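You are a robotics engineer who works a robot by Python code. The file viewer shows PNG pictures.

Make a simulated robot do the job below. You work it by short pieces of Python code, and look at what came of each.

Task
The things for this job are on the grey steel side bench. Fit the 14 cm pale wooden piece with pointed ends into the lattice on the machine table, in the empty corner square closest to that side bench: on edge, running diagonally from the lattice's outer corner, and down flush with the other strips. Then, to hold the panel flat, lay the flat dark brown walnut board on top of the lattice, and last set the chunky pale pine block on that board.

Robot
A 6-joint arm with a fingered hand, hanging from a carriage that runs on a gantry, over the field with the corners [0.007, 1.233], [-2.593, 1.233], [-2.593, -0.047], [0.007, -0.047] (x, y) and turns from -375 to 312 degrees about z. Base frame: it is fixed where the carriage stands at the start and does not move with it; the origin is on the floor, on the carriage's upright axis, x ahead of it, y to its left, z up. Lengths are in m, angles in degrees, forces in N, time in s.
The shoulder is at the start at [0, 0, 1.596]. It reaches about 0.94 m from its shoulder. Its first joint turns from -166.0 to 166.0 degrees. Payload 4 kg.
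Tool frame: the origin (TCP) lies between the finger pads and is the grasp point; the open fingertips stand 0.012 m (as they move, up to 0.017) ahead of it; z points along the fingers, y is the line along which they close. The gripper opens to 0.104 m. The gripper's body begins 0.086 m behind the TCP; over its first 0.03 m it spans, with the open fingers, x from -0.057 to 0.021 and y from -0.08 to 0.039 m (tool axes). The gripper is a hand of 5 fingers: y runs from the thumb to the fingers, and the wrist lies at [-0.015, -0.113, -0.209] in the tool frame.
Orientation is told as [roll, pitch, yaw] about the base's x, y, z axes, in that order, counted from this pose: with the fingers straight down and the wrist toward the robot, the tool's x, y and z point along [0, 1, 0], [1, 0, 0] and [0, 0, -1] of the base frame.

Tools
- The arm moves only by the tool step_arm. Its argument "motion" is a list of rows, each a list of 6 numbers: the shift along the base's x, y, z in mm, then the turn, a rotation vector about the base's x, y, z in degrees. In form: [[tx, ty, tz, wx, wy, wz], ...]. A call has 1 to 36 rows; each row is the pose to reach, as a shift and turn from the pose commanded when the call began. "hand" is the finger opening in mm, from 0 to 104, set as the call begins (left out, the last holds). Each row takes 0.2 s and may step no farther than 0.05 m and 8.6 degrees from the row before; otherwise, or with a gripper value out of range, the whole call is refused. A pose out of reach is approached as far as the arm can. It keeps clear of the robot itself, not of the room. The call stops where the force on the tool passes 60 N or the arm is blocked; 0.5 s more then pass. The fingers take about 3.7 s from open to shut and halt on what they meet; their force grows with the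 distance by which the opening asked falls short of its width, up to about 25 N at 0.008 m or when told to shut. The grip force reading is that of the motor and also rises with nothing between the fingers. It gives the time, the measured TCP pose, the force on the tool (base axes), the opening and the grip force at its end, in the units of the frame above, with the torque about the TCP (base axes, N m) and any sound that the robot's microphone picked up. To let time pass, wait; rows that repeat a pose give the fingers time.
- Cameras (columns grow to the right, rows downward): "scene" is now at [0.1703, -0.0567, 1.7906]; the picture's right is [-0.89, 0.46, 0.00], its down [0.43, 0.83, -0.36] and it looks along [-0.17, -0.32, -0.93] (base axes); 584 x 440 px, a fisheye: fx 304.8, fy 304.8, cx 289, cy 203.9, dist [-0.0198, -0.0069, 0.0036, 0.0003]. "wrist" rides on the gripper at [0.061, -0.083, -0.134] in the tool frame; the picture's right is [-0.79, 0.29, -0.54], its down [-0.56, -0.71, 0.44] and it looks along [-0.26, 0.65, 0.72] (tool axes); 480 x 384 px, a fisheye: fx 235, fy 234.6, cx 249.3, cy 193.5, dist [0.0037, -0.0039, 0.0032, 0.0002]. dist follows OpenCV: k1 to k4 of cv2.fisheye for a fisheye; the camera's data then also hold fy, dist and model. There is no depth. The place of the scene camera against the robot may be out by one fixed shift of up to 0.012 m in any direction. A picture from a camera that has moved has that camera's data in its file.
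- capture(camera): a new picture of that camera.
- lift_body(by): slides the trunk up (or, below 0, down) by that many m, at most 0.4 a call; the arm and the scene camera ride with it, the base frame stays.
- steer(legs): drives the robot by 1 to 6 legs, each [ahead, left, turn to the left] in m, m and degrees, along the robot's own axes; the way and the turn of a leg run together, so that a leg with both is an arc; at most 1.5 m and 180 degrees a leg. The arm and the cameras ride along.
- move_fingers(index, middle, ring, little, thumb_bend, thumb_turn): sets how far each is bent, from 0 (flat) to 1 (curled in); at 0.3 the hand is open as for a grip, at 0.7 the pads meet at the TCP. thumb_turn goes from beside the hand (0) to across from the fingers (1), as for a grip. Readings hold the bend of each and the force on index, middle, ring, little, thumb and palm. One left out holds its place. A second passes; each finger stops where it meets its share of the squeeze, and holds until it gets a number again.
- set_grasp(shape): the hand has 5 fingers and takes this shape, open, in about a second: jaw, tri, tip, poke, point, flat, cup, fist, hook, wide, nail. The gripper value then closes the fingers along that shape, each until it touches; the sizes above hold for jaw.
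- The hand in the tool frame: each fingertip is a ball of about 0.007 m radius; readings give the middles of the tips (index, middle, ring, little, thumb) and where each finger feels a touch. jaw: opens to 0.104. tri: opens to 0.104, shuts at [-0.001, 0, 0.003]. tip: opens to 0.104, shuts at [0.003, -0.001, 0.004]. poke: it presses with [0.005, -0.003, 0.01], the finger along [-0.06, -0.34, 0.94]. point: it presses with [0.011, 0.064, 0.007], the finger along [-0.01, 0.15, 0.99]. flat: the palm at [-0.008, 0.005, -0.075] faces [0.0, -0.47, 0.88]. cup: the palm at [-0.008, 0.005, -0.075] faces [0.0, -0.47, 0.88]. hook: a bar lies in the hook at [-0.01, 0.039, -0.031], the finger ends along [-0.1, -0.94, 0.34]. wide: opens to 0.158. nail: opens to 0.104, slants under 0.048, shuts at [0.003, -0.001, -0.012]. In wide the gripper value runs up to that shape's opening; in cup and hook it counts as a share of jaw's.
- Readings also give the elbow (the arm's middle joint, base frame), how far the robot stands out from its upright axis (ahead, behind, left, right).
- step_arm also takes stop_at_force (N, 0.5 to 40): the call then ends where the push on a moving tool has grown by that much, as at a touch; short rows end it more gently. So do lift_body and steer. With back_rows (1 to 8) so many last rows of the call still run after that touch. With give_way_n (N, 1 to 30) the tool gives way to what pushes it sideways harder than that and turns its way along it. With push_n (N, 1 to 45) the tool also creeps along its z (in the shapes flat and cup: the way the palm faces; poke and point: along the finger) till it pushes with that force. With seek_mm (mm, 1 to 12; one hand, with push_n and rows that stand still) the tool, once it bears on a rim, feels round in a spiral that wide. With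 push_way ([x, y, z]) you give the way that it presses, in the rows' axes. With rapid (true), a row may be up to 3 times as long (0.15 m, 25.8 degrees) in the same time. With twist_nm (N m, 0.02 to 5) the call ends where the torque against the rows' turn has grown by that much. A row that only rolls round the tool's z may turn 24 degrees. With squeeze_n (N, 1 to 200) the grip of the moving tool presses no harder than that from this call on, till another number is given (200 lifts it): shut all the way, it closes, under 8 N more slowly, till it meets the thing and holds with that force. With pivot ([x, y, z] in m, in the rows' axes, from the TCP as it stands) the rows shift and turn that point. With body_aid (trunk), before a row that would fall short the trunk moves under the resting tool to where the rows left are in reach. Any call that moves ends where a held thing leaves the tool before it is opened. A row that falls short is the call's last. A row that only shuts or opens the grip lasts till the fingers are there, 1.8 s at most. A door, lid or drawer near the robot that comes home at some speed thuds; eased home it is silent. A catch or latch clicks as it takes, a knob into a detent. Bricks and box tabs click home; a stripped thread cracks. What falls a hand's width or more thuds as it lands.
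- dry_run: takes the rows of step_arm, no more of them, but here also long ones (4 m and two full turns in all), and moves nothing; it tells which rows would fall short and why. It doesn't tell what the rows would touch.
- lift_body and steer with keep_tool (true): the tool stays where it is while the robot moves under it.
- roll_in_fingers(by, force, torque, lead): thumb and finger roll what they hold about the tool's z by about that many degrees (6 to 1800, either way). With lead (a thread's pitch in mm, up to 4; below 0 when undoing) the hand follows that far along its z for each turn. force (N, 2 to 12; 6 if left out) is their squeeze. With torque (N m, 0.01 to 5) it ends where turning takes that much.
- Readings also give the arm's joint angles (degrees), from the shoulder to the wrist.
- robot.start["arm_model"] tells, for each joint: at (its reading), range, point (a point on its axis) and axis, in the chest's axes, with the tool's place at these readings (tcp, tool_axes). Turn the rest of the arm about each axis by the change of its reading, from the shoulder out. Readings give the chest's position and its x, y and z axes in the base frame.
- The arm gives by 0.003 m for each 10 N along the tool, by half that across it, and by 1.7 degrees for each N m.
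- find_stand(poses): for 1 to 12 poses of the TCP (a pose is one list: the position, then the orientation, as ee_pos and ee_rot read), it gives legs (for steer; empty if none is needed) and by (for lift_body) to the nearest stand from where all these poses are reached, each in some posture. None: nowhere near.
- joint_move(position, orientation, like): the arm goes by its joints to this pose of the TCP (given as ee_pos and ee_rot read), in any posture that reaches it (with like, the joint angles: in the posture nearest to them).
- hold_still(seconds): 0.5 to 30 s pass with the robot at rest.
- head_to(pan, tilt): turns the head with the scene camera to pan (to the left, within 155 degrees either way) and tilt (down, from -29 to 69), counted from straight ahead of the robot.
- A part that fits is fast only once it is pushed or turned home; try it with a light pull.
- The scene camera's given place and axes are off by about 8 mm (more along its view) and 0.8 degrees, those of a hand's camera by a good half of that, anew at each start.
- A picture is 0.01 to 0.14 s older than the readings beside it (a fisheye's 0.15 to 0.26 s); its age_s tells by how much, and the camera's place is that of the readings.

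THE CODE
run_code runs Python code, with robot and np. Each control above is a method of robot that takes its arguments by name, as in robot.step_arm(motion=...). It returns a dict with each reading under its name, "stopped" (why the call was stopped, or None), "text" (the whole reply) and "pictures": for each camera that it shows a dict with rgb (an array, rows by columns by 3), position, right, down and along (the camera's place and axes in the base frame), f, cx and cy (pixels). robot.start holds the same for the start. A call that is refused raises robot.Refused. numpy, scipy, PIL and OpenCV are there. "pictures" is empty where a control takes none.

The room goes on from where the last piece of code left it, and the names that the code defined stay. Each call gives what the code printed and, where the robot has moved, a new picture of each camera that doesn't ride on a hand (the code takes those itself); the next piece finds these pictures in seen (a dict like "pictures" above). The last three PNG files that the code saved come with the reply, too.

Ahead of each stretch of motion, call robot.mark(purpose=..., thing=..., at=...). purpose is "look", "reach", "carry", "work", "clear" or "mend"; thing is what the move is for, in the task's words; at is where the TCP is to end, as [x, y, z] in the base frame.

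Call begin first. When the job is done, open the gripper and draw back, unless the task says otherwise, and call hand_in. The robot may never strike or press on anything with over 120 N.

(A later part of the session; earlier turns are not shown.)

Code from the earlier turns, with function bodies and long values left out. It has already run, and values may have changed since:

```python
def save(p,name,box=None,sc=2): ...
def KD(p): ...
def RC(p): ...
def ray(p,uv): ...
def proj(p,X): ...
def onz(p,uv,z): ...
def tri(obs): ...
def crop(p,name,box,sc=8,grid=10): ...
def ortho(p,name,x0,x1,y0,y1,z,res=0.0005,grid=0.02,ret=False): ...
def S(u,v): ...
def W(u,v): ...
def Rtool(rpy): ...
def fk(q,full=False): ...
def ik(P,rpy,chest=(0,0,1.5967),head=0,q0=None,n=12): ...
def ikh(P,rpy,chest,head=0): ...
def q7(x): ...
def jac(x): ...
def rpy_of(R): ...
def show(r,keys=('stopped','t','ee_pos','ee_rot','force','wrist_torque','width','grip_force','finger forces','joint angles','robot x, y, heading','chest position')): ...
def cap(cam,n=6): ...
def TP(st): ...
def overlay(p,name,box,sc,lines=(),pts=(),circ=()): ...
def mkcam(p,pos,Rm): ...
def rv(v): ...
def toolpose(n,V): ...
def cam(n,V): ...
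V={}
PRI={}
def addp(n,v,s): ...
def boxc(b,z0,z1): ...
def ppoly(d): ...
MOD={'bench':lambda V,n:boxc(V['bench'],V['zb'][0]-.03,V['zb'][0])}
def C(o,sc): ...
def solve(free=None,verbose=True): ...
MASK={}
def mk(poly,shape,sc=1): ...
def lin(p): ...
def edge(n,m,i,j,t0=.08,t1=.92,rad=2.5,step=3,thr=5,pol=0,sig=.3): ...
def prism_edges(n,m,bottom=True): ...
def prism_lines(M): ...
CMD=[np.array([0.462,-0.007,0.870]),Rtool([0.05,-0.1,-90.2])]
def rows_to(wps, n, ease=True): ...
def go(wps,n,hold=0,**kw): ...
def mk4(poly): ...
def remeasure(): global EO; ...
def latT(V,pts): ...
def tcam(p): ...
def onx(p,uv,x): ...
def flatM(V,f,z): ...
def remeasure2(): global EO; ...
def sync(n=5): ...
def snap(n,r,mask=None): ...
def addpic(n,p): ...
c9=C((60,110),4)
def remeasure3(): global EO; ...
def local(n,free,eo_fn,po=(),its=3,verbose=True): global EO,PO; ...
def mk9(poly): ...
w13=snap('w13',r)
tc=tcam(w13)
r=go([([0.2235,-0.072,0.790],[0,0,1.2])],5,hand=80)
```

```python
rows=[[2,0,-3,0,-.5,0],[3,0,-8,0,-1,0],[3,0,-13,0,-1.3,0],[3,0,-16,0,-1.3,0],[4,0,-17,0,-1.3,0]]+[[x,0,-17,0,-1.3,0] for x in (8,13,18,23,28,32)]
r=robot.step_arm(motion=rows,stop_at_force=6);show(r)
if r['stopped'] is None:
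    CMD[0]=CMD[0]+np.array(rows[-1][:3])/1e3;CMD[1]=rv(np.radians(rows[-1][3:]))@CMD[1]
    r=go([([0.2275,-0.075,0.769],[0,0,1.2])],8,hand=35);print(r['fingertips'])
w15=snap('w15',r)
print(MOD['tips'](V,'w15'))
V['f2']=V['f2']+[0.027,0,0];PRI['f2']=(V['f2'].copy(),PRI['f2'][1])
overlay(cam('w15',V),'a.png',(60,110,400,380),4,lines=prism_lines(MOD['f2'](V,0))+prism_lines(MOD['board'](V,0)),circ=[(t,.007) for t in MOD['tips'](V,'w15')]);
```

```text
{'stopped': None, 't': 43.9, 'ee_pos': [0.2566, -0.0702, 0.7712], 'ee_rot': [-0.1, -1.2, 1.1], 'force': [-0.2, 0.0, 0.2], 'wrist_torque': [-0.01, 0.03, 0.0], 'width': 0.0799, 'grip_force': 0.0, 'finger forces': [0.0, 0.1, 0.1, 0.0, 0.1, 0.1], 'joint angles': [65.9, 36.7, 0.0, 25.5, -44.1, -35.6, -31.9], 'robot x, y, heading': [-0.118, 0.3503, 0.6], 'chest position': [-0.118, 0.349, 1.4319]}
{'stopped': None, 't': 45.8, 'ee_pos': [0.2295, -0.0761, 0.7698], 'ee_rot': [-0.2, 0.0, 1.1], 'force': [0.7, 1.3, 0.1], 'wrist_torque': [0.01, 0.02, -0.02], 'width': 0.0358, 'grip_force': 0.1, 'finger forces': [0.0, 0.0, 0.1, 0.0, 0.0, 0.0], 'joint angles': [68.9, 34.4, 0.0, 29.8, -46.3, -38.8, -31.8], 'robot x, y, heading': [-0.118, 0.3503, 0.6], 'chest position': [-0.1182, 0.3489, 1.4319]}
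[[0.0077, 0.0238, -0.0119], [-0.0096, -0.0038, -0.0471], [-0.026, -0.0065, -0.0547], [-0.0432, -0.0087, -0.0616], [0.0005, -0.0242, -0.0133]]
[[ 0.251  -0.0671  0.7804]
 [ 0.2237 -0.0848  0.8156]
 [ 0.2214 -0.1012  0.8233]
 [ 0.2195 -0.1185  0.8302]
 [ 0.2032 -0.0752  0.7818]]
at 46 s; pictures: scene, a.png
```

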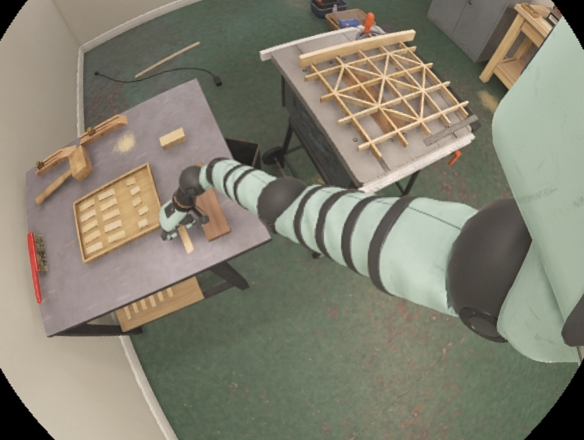

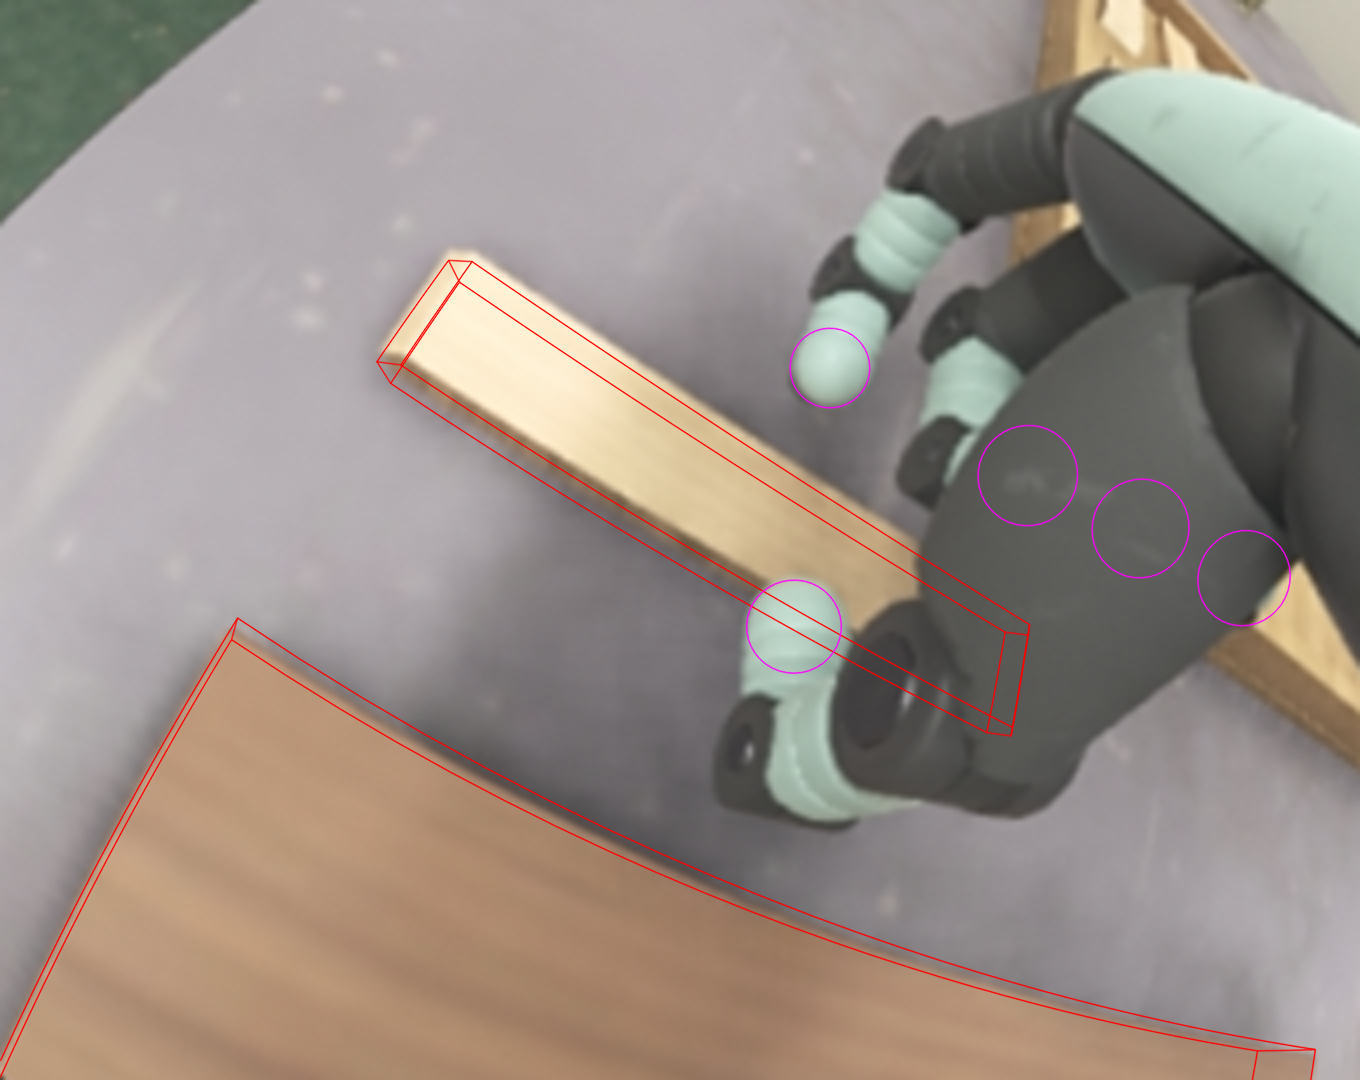

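```python
MASK['w15']=mk9([(1360,130),(1190,55),(1090,60),(920,105),(800,270),(775,370),(830,425),(890,420),(880,480),(900,580),(850,600),(790,560),(730,610),(700,800),(840,845),(1030,830),(1280,640),(1460,880)])
local('w15',['dw15','f2'],lambda:prism_edges('w15','board',False)+prism_edges('w15','bench',False)+sum([edge('w15','f2',i,j,rad=3) for i,j in[(1,2),(7,8),(0,6)]],[]),po=[('w15','f2',0,c9(451,249),1),('w15','f2',6,c9(380,353),1),('w15','board',0,c9(235,618),1)])
P=toolpose('w15',V)[0];print(P)
dx=(V['f2'][0]-P[0])*1e3
robot.mark(purpose='mend',thing='pale wooden piece with pointed ends',at=[V['f2'][0],-0.076,0.756])
rows=[[dx*min(1,i/2),-0.5*min(1,i/2),-z,0,0,0] for i,z in enumerate([4,8,10.5,12,13,14,15,16],1)]
r=robot.step_arm(motion=rows,stop_at_force=3);show(r);print(r.get('touch'))
r=robot.step_arm(motion=[[0]*6]*3,push_n=3);show(r);print(r.get('touch'),r['fingertips'])
r=robot.step_arm(motion=[[0]*6]*6,hand=0,squeeze_n=5,push_n=3);print(r['text'])
w16=snap('w16',r)
overlay(cam('w16',V),'a.png',(60,110,400,380),4,lines=prism_lines(MOD['f2'](V,0))+prism_lines(MOD['board'](V,0)),circ=[(t,.007) for t in MOD['tips'](V,'w16')]);
```

```text
cost 15.603249725143108 373
f2 [ 0.2299 -0.0717  1.6022] +- [0.0003 0.0001 0.004 ]
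dw15 [ 0.0016 -0.      0.     -0.0002 -0.0003  0.0004] +- [0.0001 0.0001 0.0004 0.0012 0.0009 0.0008]
[ 0.2289 -0.0752  0.7685]
{'stopped': "stopped in row 8: the force on the tool changed by as much as was asked; the commanded pose now lies on the row's line, as far along as the tool got", 't': 47.9, 'ee_pos': [0.2306, -0.0748, 0.7556], 'ee_rot': [-0.1, 0.0, 1.1], 'force': [0.3, 0.4, 1.1], 'wrist_torque': [-0.01, -0.02, -0.02], 'width': 0.0352, 'grip_force': 0.1, 'finger forces': [0.9, 0.0, 0.1, 0.0, 0.2, 0.1], 'joint angles': [68.3, 38.2, 0.0, 19.2, -42.5, -33.8, -37.4], 'robot x, y, heading': [-0.118, 0.3503, 0.6], 'chest position': [-0.1181, 0.349, 1.4318]}
[[0.0125, 0.0185, -0.0055], None, None, None, None]
{'stopped': None, 't': 48.9, 'ee_pos': [0.2309, -0.075, 0.7553], 'ee_rot': [-0.1, 0.0, 1.1], 'force': [-0.5, 0.4, 3.4], 'wrist_torque': [0.02, -0.06, -0.01], 'width': 0.0352, 'grip_force': 0.0, 'finger forces': [2.1, 0.0, 0.0, 0.1, 0.9, 0.1], 'joint angles': [68.3, 38.7, 0.0, 18.1, -42.3, -33.3, -37.9], 'robot x, y, heading': [-0.118, 0.3503, 0.6], 'chest position': [-0.118, 0.3489, 1.4319]}
[[0.0121, 0.0187, -0.0052], None, None, None, [0.0064, -0.0219, -0.0046]] [[0.0077, 0.0238, -0.0119], [-0.0096, -0.0038, -0.0471], [-0.026, -0.0065, -0.0547], [-0.0432, -0.0087, -0.0616], [0.0007, -0.0248, -0.0129]]
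t: 51.1
ee_pos: [0.2304, -0.0758, 0.7554]
ee_rot: [-0.1, 0.0, 1.1]
force: [0.2, -0.1, 3.4]
mean force: [0.64, 0.26, 2.9]
wrist_torque: [0.0, 0.02, 0.01]
width: 0.0194
grip_force: 4.5
shape: nail
bend: [0.73, 0.99, 1.0, 1.0, 0.5, 1.0]
finger forces: [6.0, 0.0, 0.0, 0.0, 6.2, 0.1]
fingertips: [[0.0066, 0.0145, -0.0109], [-0.0111, -0.003, -0.0567], [-0.0276, -0.0055, -0.0643], [-0.0424, -0.0091, -0.0685], [0.0004, -0.0198, -0.0139]]
touch: [[0.0064, 0.0106, -0.0115], -, -, -, [0.0011, -0.0144, -0.0109]]
joint angles: [68.2, 39.3, 0.0, 16.7, -41.8, -32.7, -38.5]
elbow: [-0.0197, 0.1015, 1.1663]
joints allow a turn about the tool's z of: [110.0, 0.0]
trunk travel left (down, up): [-0.382, 0.216]
robot x, y, heading: [-0.118, 0.3503, 0.6]
stands out: [0.404, 0.094, 0.097, 0.498]
chest position: [-0.118, 0.3489, 1.4319]
chest axes: [[1.0, 0.0062, 0.0002], [-0.0062, 1.0, -0.0001], [-0.0002, 0.0001, 1.0]]
head pan, tilt: [-117.6, 68.8]
at 51 s; pictures: scene, a.png
```

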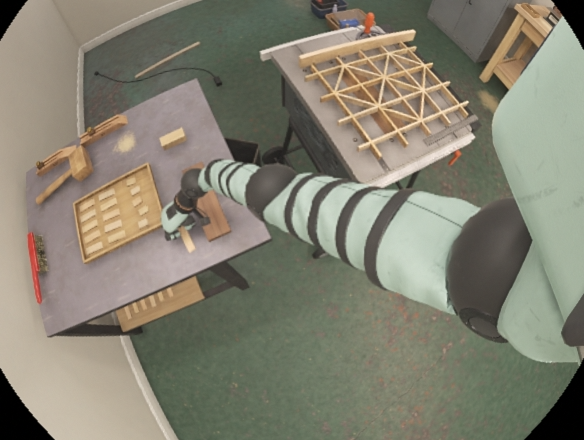

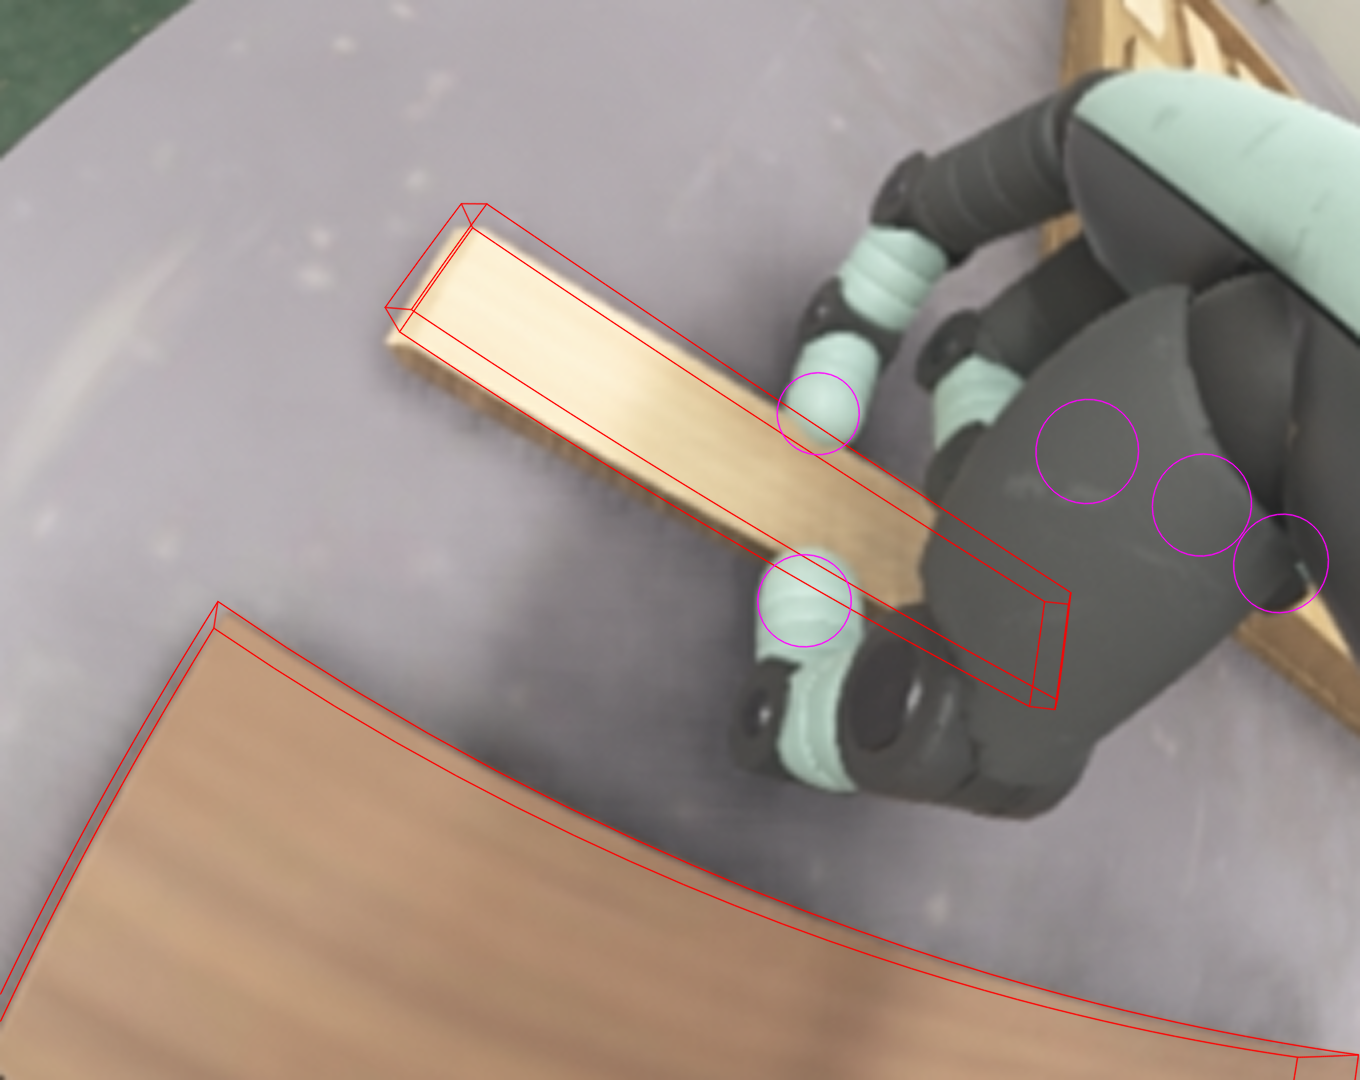

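```python
robot.mark(purpose='mend',thing='pale wooden piece with pointed ends',at=[0.163,-0.076,0.774])
dx=-67;dyaw=-4
rows=[[0,0,5,0,0,0],[0,0,13,0,0,0],[dx*.05,0,20,0,0,0],[dx*.25,0,24,0,0,dyaw*.25],[dx*.55,0,25,0,0,dyaw*.55],[dx*.85,0,24,0,0,dyaw*.85],[dx,0,23,0,0,dyaw]]
r=robot.step_arm(motion=rows);print(r['text'])
w17=snap('w17',r)
overlay(cam('w17',V),'a.png',(60,110,400,380),4,lines=prism_lines(MOD['board'](V,0)),circ=[(t,.007) for t in MOD['tips'](V,'w17')]);
```

```text
t: 53.0
ee_pos: [0.1622, -0.0751, 0.7782]
ee_rot: [0.1, 0.3, -2.8]
force: [-0.1, -0.4, 1.1]
wrist_torque: [0.01, 0.03, 0.0]
width: 0.0191
grip_force: 4.8
shape: nail
bend: [0.73, 0.99, 1.0, 1.0, 0.5, 1.0]
finger forces: [4.1, 0.1, 0.0, 0.0, 4.0, 0.1]
fingertips: [[0.0066, 0.0145, -0.0109], [-0.0111, -0.003, -0.0567], [-0.0276, -0.0055, -0.0643], [-0.0424, -0.0091, -0.0685], [0.0002, -0.0202, -0.013]]
touch: [[0.0064, 0.0093, -0.0117], -, -, -, [0.0003, -0.0135, -0.012]]
joint angles: [77.2, 25.4, 0.0, 47.3, -55.6, -45.8, -24.0]
elbow: [-0.0716, 0.1603, 1.1085]
joints allow a turn about the tool's z of: [130.0, -20.0]
trunk travel left (down, up): [-0.382, 0.216]
robot x, y, heading: [-0.118, 0.3502, 0.6]
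stands out: [0.336, 0.094, 0.094, 0.49]
chest position: [-0.118, 0.3489, 1.4319]
chest axes: [[1.0, 0.0062, 0.0001], [-0.0062, 1.0, -0.0001], [-0.0001, 0.0001, 1.0]]
head pan, tilt: [-117.6, 68.8]
at 53 s; pictures: scene, a.png
```

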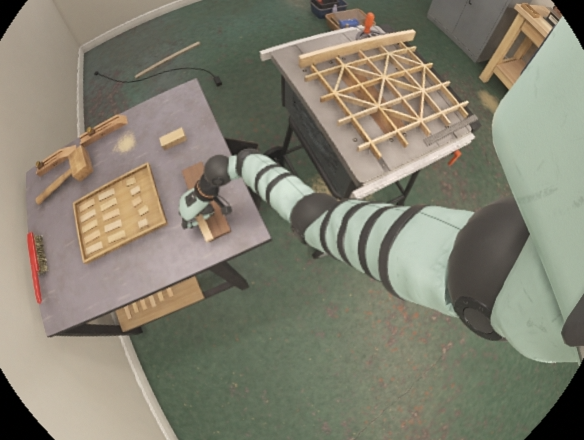

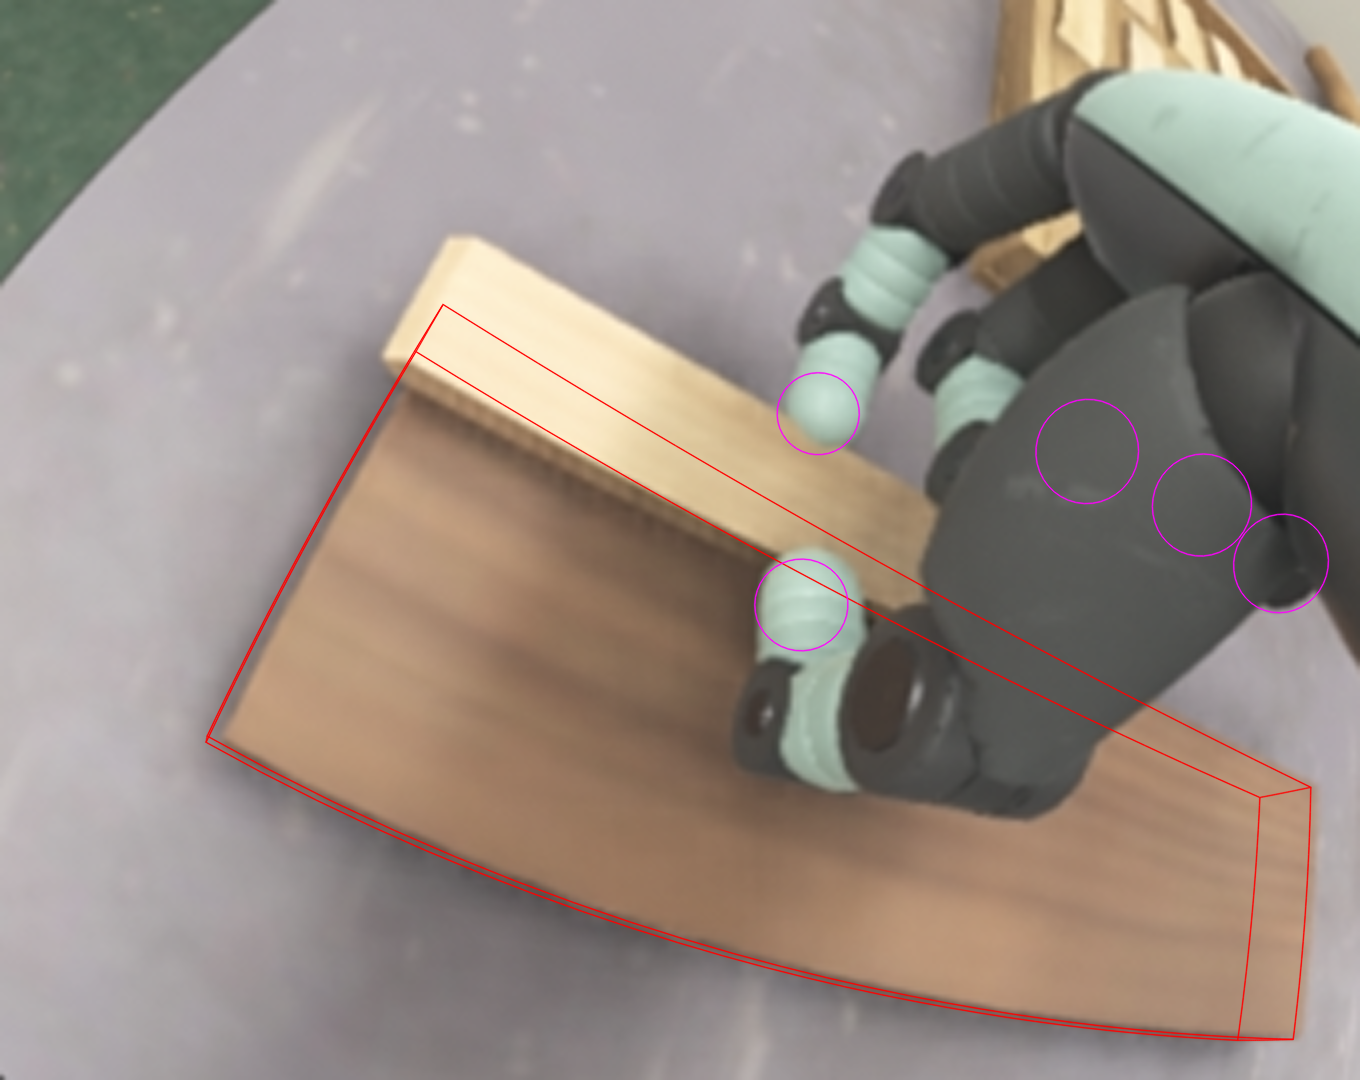

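```python
M17=mk9([(1360,130),(1190,55),(1090,60),(900,140),(790,300),(765,420),(830,470),(915,500),(905,585),(860,580),(810,530),(740,590),(715,760),(830,815),(1030,835),(1320,620),(1460,880)])
MASK['w17']=M17
def pieceM(V,g,R0_):
    d=V['pdim'];return (ppoly(d)-[0,0,d[2]/2])@(rv(g[3:])@R0_).T+g[:3]
RF=rv([0,0,np.pi/2])@rv([np.pi/2,0,0])
addp('g',[0.160,-0.072,0.7862,0,0,0.05],[.01,.01,.0006,.1,.2,.2]);MOD['g']=lambda V,n:pieceM(V,V['g'],RF)
def eo():
    return edge('w17','board',0,1,.3,.92)+edge('w17','board',1,2)+edge('w17','board',2,3)+edge('w17','board',3,0,.03,.33)+prism_edges('w17','bench',False)+sum([edge('w17','g',i,j,.05,t1,rad=2) for i,j,t1 in[(1,2,.62),(7,8,.42),(0,6,.9)]],[])
local('w17',['dw17','g'],eo,po=[('w17','g',0,c9(449,236),.7),('w17','g',1,c9(476,235),.7),('w17','g',6,c9(381,355),.7),('w17','g',7,c9(409,360),.7),('w17','g',11,c9(395,379),1),('w17','board',1,c9(222,737),1),('w17','board',3,c9(1315,786),1)])
print(toolpose('w17',V)[0],np.degrees(V['g'][3:]))
overlay(cam('w17',V),'a.png',(60,110,400,380),4,lines=prism_lines(MOD['board'](V,0))+prism_lines(MOD['g'](V,0)));
```

```text
cost 16.260631673664523 388
dw17 [-0.0006  0.0018 -0.0011  0.0012 -0.0008 -0.0007] +- [0.0001 0.0001 0.0002 0.0011 0.0008 0.0008]
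g [ 0.1594 -0.0712  0.7861  0.0093 -0.0111  0.0461] +- [0.0005 0.0001 0.0006 0.016  0.0159 0.0092]
[ 0.1617 -0.0744  0.7766] [ 0.5349 -0.6342  2.6393]
at 53 s; pictures: a.png
```

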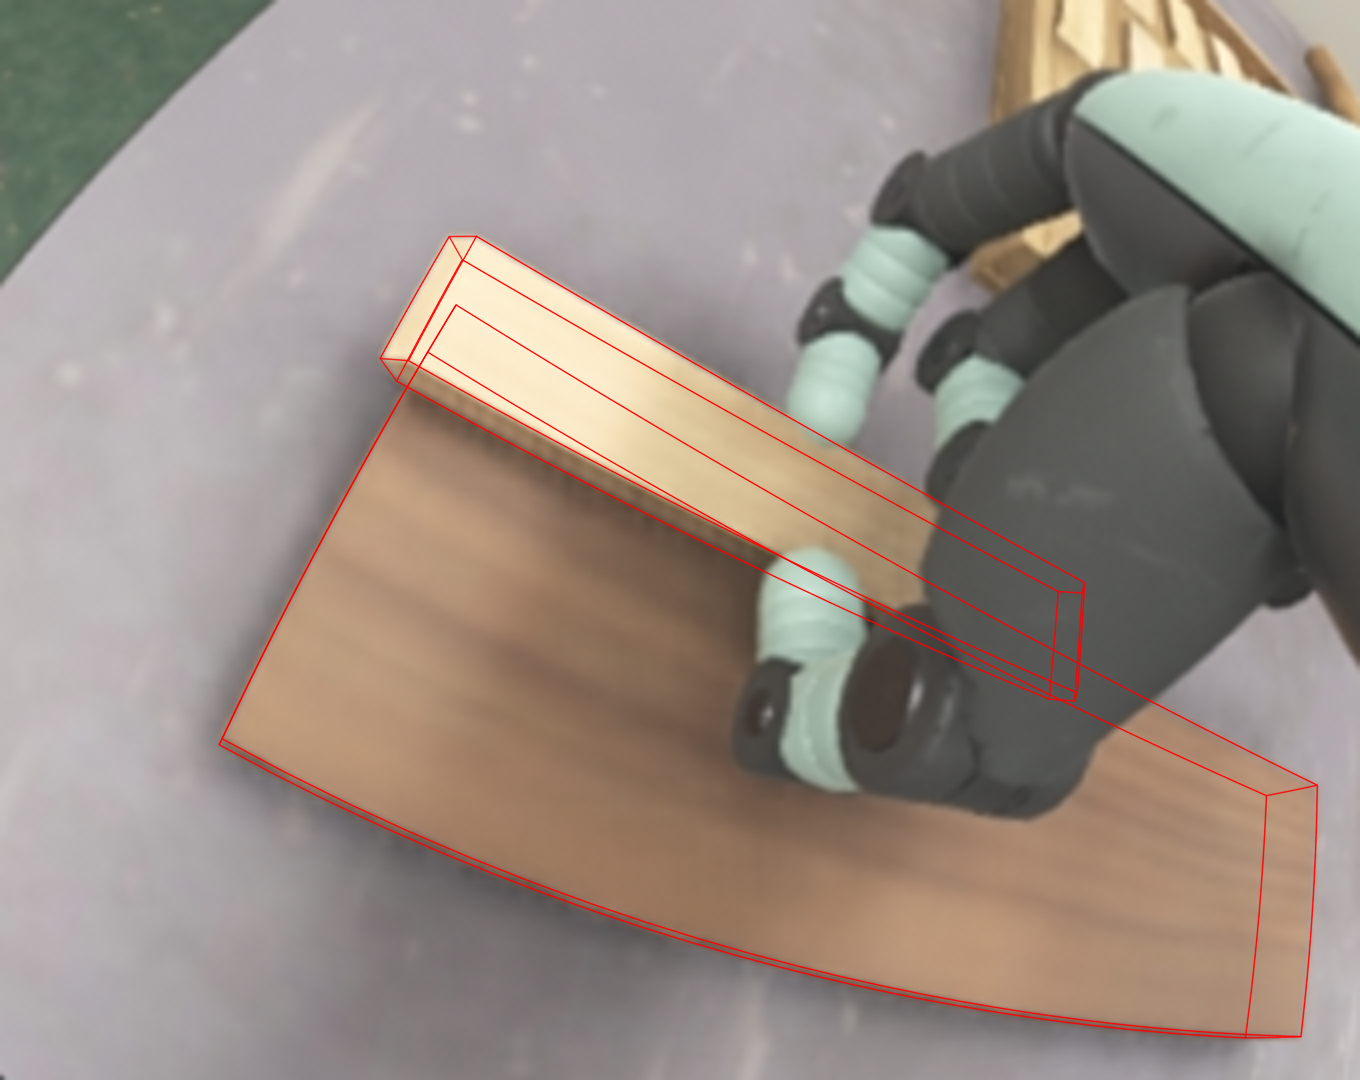

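```python
rows=[[0.8,-5,-1,0,0,-1.5],[1.6,-10,-2.5,0,0,-2.8],[1.6,-10,-4,0,0,-2.8],[1.6,-10,-5,0,0,-2.8]]
r=robot.step_arm(motion=rows,stop_at_force=3);show(r);print(r.get('touch'))
r=robot.step_arm(motion=[[0,0,0,0,0,0]]*2+[[0,0,1,0,0,0],[0,0,2,0,0,0]],hand=38);show(r);print(r['fingertips'])
w18=snap('w18',r,MASK['w15'])
overlay(cam('w18',V),'a.png',(60,110,400,380),4,lines=prism_lines(MOD['board'](V,0)),circ=[(t,.007) for t in MOD['tips'](V,'w18')]);
```

```text
{'stopped': None, 't': 54.0, 'ee_pos': [0.1649, -0.0856, 0.7716], 'ee_rot': [-0.1, -0.1, -5.5], 'force': [-0.5, -0.3, 0.9], 'wrist_torque': [-0.01, 0.01, 0.02], 'width': 0.0194, 'grip_force': 4.9, 'finger forces': [4.5, 0.1, 0.0, 0.0, 5.6, 0.0], 'joint angles': [76.8, 26.3, 0.0, 44.8, -52.1, -43.7, -25.0], 'robot x, y, heading': [-0.118, 0.3502, 0.6], 'chest position': [-0.1181, 0.3488, 1.4319]}
[[0.0075, 0.0095, -0.0122], None, None, None, [0.0019, -0.0143, -0.0108]]
{'stopped': None, 't': 56.2, 'ee_pos': [0.1644, -0.0867, 0.7735], 'ee_rot': [0.0, 0.0, -5.5], 'force': [-0.7, 0.4, 0.8], 'wrist_torque': [0.0, -0.01, 0.01], 'width': 0.0391, 'grip_force': 0.0, 'finger forces': [0.0, 0.1, 0.0, 0.1, 0.7, 0.1], 'joint angles': [76.9, 26.2, 0.0, 45.2, -52.4, -44.0, -24.6], 'robot x, y, heading': [-0.118, 0.3502, 0.6], 'chest position': [-0.1181, 0.3489, 1.4318]}
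[[0.0083, 0.0256, -0.0117], [-0.0103, -0.0042, -0.0478], [-0.0257, -0.0075, -0.0561], [-0.042, -0.01, -0.0616], [0.0006, -0.0285, -0.0132]]
at 56 s; pictures: scene, a.png
```

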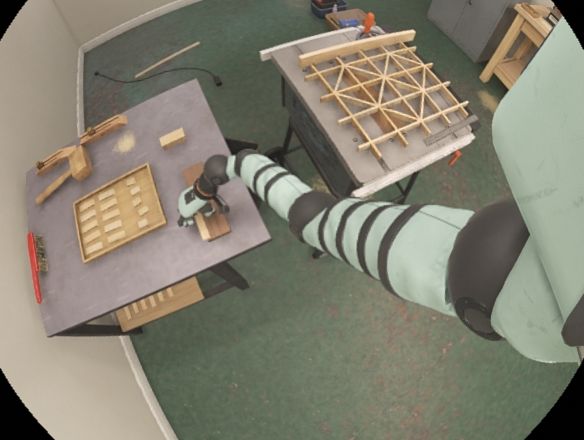

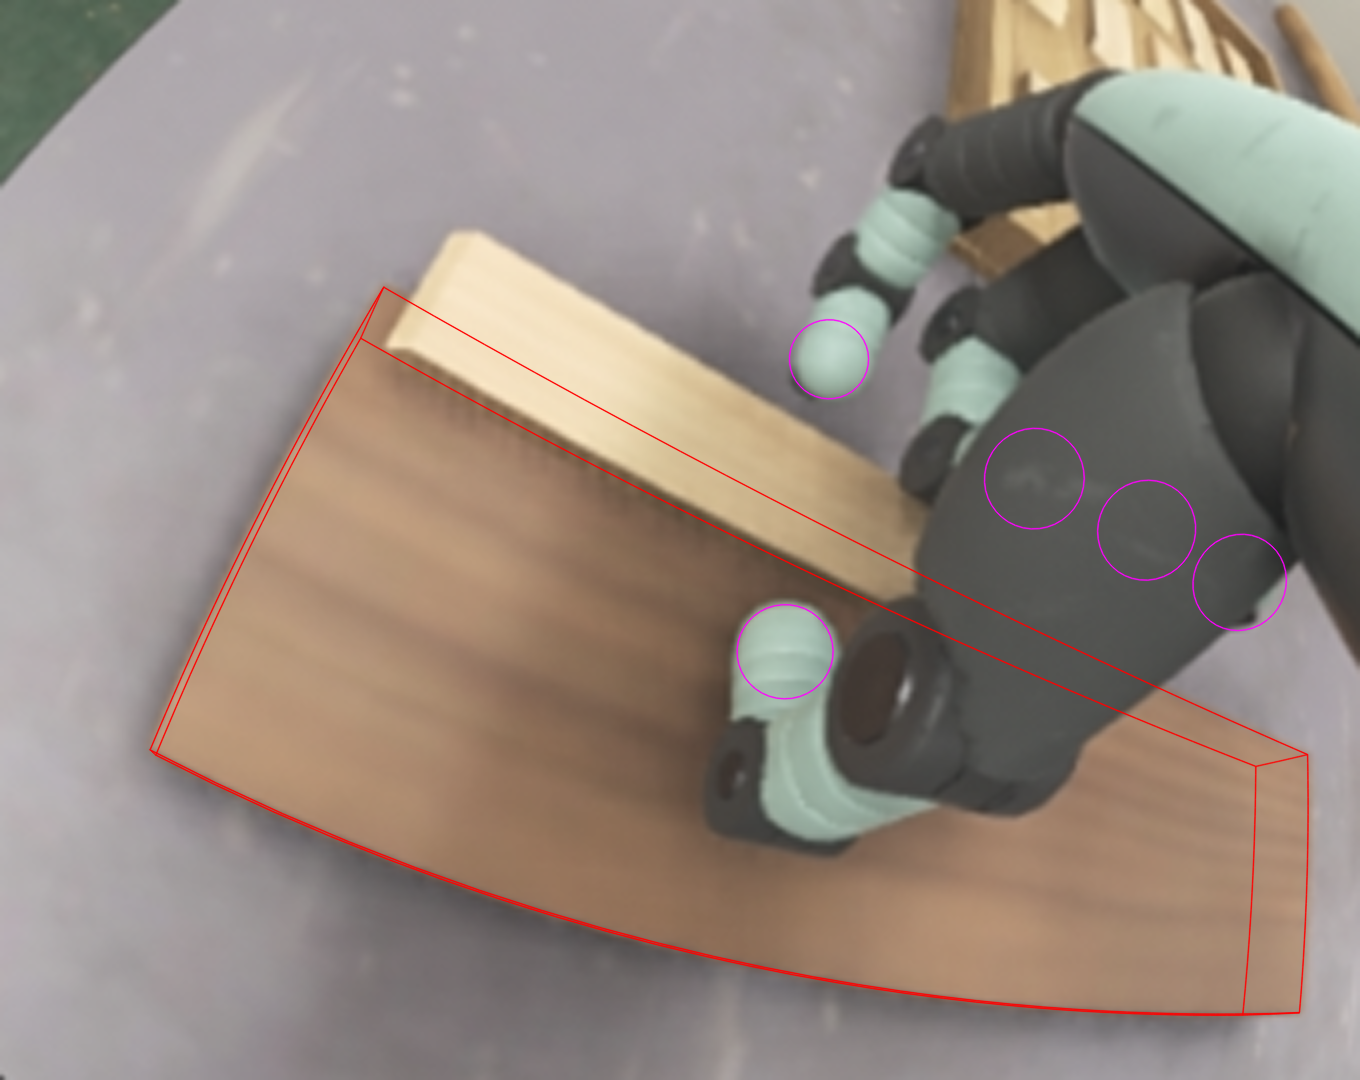

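```python
ZT=lambda V:V['zb'][0]+V['board'][5]
addp('f3',[0.161,-0.081,np.pi/2],[.02,.02,.1]);MOD['f3']=lambda V,n:flatM(V,V['f3'],ZT(V))
def eo(n):
    return edge(n,'board',0,1,.1,.92)+edge(n,'board',1,2)+edge(n,'board',2,3)+edge(n,'board',3,0,.03,.3)+prism_edges(n,'bench',False)+sum([edge(n,'f3',i,j,.05,t1,rad=2) for i,j,t1 in[(1,2,.55),(7,8,.42),(0,6,.9)]],[])
local('w18',['dw18','f3'],lambda:eo('w18'),po=[('w18','f3',0,c9(453,232),.7),('w18','f3',6,c9(384,346),.7),('w18','board',1,c9(149,749),1),('w18','board',0,c9(381,288),1)])
P,R=toolpose('w18',V);print(P,rpy_of(R));print(MOD['f3'](V,0)[[4,5,10,11]])
print(onx(tcam(w18),c9(838,265),.017),onx(tcam(w18),c9(920,462),-.002))
CMD[0]=P+[0,0,0.001];CMD[1]=R   # model z is 1 mm under the arm's z (found by touch)
IT=np.array([0.0083,0.0256,-0.0117])
def pose_for(c,phi,yaw=-5.5):
    Rr=rv([0,np.radians(phi),0])@Rtool([0,0,yaw]);return np.array(c)-Rr@IT,Rr
yc=V['f3'][1]
wp=[pose_for((0.188,yc,0.779),10),pose_for((0.184,yc,0.7705),22)]
print([w[0] for w in wp]);print(robot.dry_run(motion=rows_to(wp,6))['text'])
```

```text
cost 13.416657274058595 399
dw18 [-0.     -0.0001 -0.0009  0.0012 -0.0003 -0.0001] +- [0.0001 0.0001 0.0002 0.001  0.0008 0.0008]
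f3 [ 0.1642 -0.0821  1.5534] +- [0.0002 0.0001 0.0041]
[ 0.1641 -0.0855  0.773 ] [ 0.0791 -0.088  -5.5897]
[[ 0.1748 -0.148   0.7763]
 [ 0.1771 -0.0165  0.7763]
 [ 0.1513 -0.1476  0.7763]
 [ 0.1536 -0.0161  0.7763]]
[ 0.017   0.0357 -0.0218] [-0.002   0.0006 -0.0315]
[array([ 0.1601, -0.0879,  0.772 ]), array([ 0.1553, -0.0879,  0.7695])]
every row is in reach
fingertips at the last pose, as now bent (base frame): [[0.184, -0.082, 0.771], [0.169, -0.097, 0.815], [0.168, -0.113, 0.825], [0.166, -0.128, 0.832], [0.134, -0.084, 0.792]]
at 56 s; pictures: scene
```

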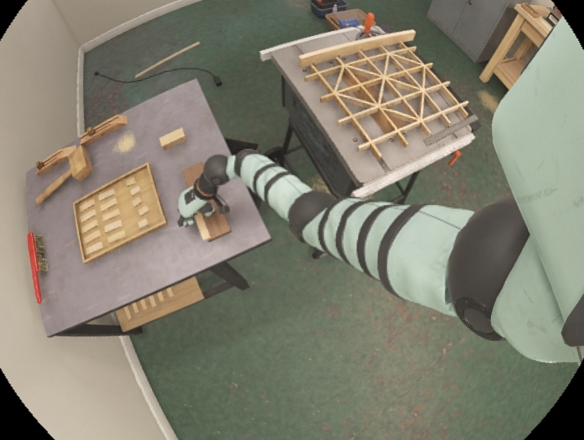

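```python
wp=[pose_for((0.189,yc,0.779),11),pose_for((0.186,yc,0.7705),21),pose_for((0.1755,yc,0.7698),22)]
robot.mark(purpose='mend',thing='pale wooden piece with pointed ends',at=wp[-1][0].tolist())
r=go(wp,8,stop_at_force=4);print(r['fingertips'],r.get('touch'))
w19=snap('w19',r,MASK['w15'])
overlay(cam('w19',V),'a.png',(60,110,400,380),4,lines=prism_lines(MOD['board'](V,0))+prism_lines(MOD['f3'](V,0)),circ=[(t,.007) for t in MOD['tips'](V,'w19')]);
```

```text
{'stopped': None, 't': 58.7, 'ee_pos': [0.1452, -0.0868, 0.7686], 'ee_rot': [-2.1, 22.1, -6.0], 'force': [-0.9, 0.5, 0.6], 'wrist_torque': [-0.01, 0.03, 0.0], 'width': 0.0387, 'grip_force': 0.0, 'finger forces': [0.0, 0.2, 0.0, 0.1, 0.0, 0.0], 'joint angles': [66.5, 26.5, 0.0, 50.6, -29.7, -65.1, -32.9], 'robot x, y, heading': [-0.118, 0.3503, 0.6], 'chest position': [-0.1181, 0.3489, 1.4319]}
[[0.0083, 0.0256, -0.0117], [-0.0103, -0.0042, -0.0478], [-0.0257, -0.0075, -0.0561], [-0.042, -0.01, -0.0616], [0.0012, -0.0269, -0.0127]] None
at 59 s; pictures: scene, a.png
```

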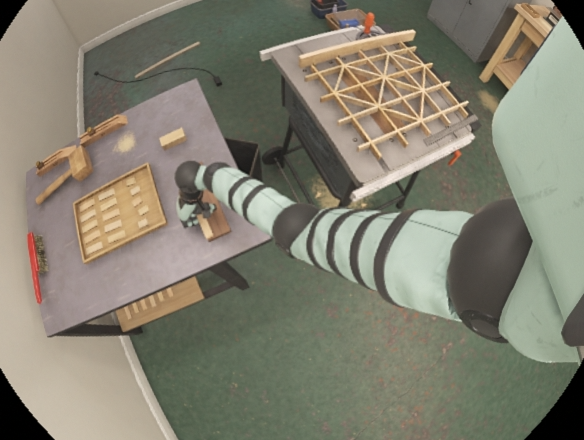

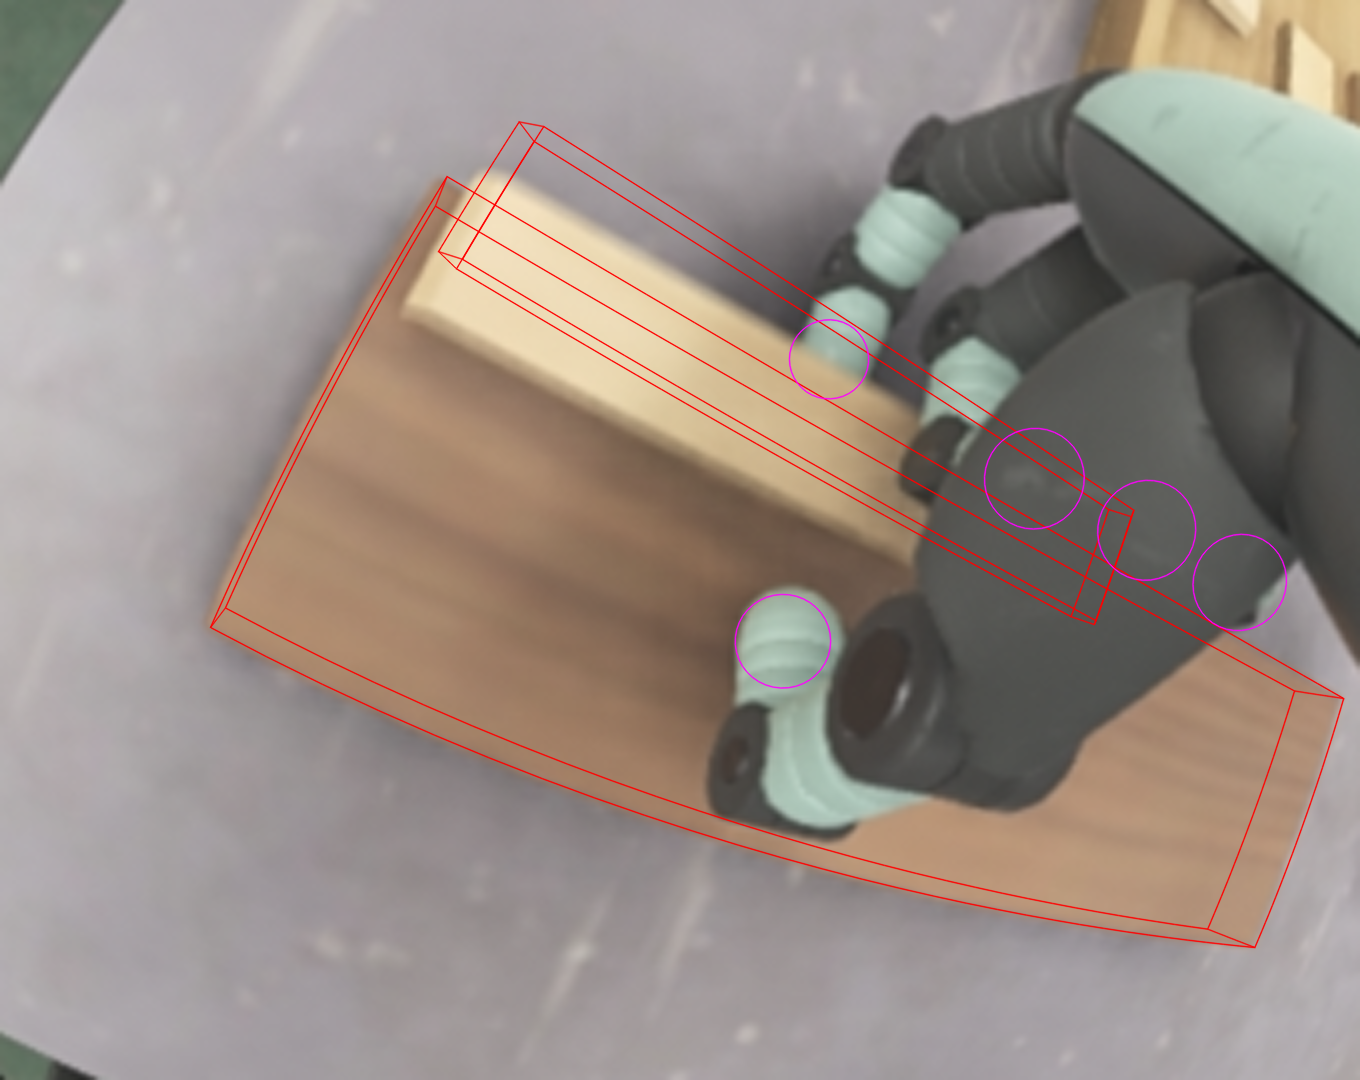

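```python
w19=snap('w19',r,MASK['w15'])
crop(w19,'b.png',(150,140,310,270),8)
addp('g',[0.157,-0.082,0.780,0,0,0.0],[.01,.01,.005,.02,.4,.2])
def eo(n):
    return edge(n,'board',0,1,.1,.92)+edge(n,'board',1,2)+edge(n,'board',2,3)+edge(n,'board',3,0,.03,.3)+prism_edges(n,'bench',False)+sum([edge(n,'g',i,j,.05,t1,rad=2) for i,j,t1 in[(1,2,.55),(7,8,.42),(0,6,.9)]],[])
local('w19',['dw19','g'],lambda:eo('w19'),po=[('w19','g',0,c9(479,174),.7),('w19','g',6,c9(401,313),.7),('w19','board',1,c9(205,625),1),('w19','board',0,c9(441,174),1)])
P,R=toolpose('w19',V);print(P,rpy_of(R),np.degrees(V['g'][3:]));print(MOD['g'](V,0)[[4,5,10,11]]);print(MOD['tips'](V,'w19')[[0,4]])
overlay(cam('w19',V),'a.png',(60,110,400,380),4,lines=prism_lines(MOD['board'](V,0))+prism_lines(MOD['g'](V,0)));
```

```text
cost 31.118612408457764 304
g [ 0.1571 -0.082   0.777  -0.0037 -0.1343  0.0145] +- [0.0006 0.0001 0.0015 0.0183 0.0891 0.0052]
dw19 [ 0.0004 -0.0011  0.0007  0.0019  0.0007 -0.0002] +- [0.0001 0.0001 0.0002 0.0009 0.0008 0.0009]
[ 0.1455 -0.0863  0.769 ] [-2.0396 22.0277 -5.8573] [-0.2107 -7.692   0.8324]
[[ 0.1701 -0.1476  0.7754]
 [ 0.1683 -0.016   0.7748]
 [ 0.1468 -0.1479  0.7722]
 [ 0.1449 -0.0163  0.7716]]
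[[ 0.1742 -0.0805  0.77  ]
 [ 0.1255 -0.0826  0.7908]]
at 59 s; pictures: b.png, a.png
```

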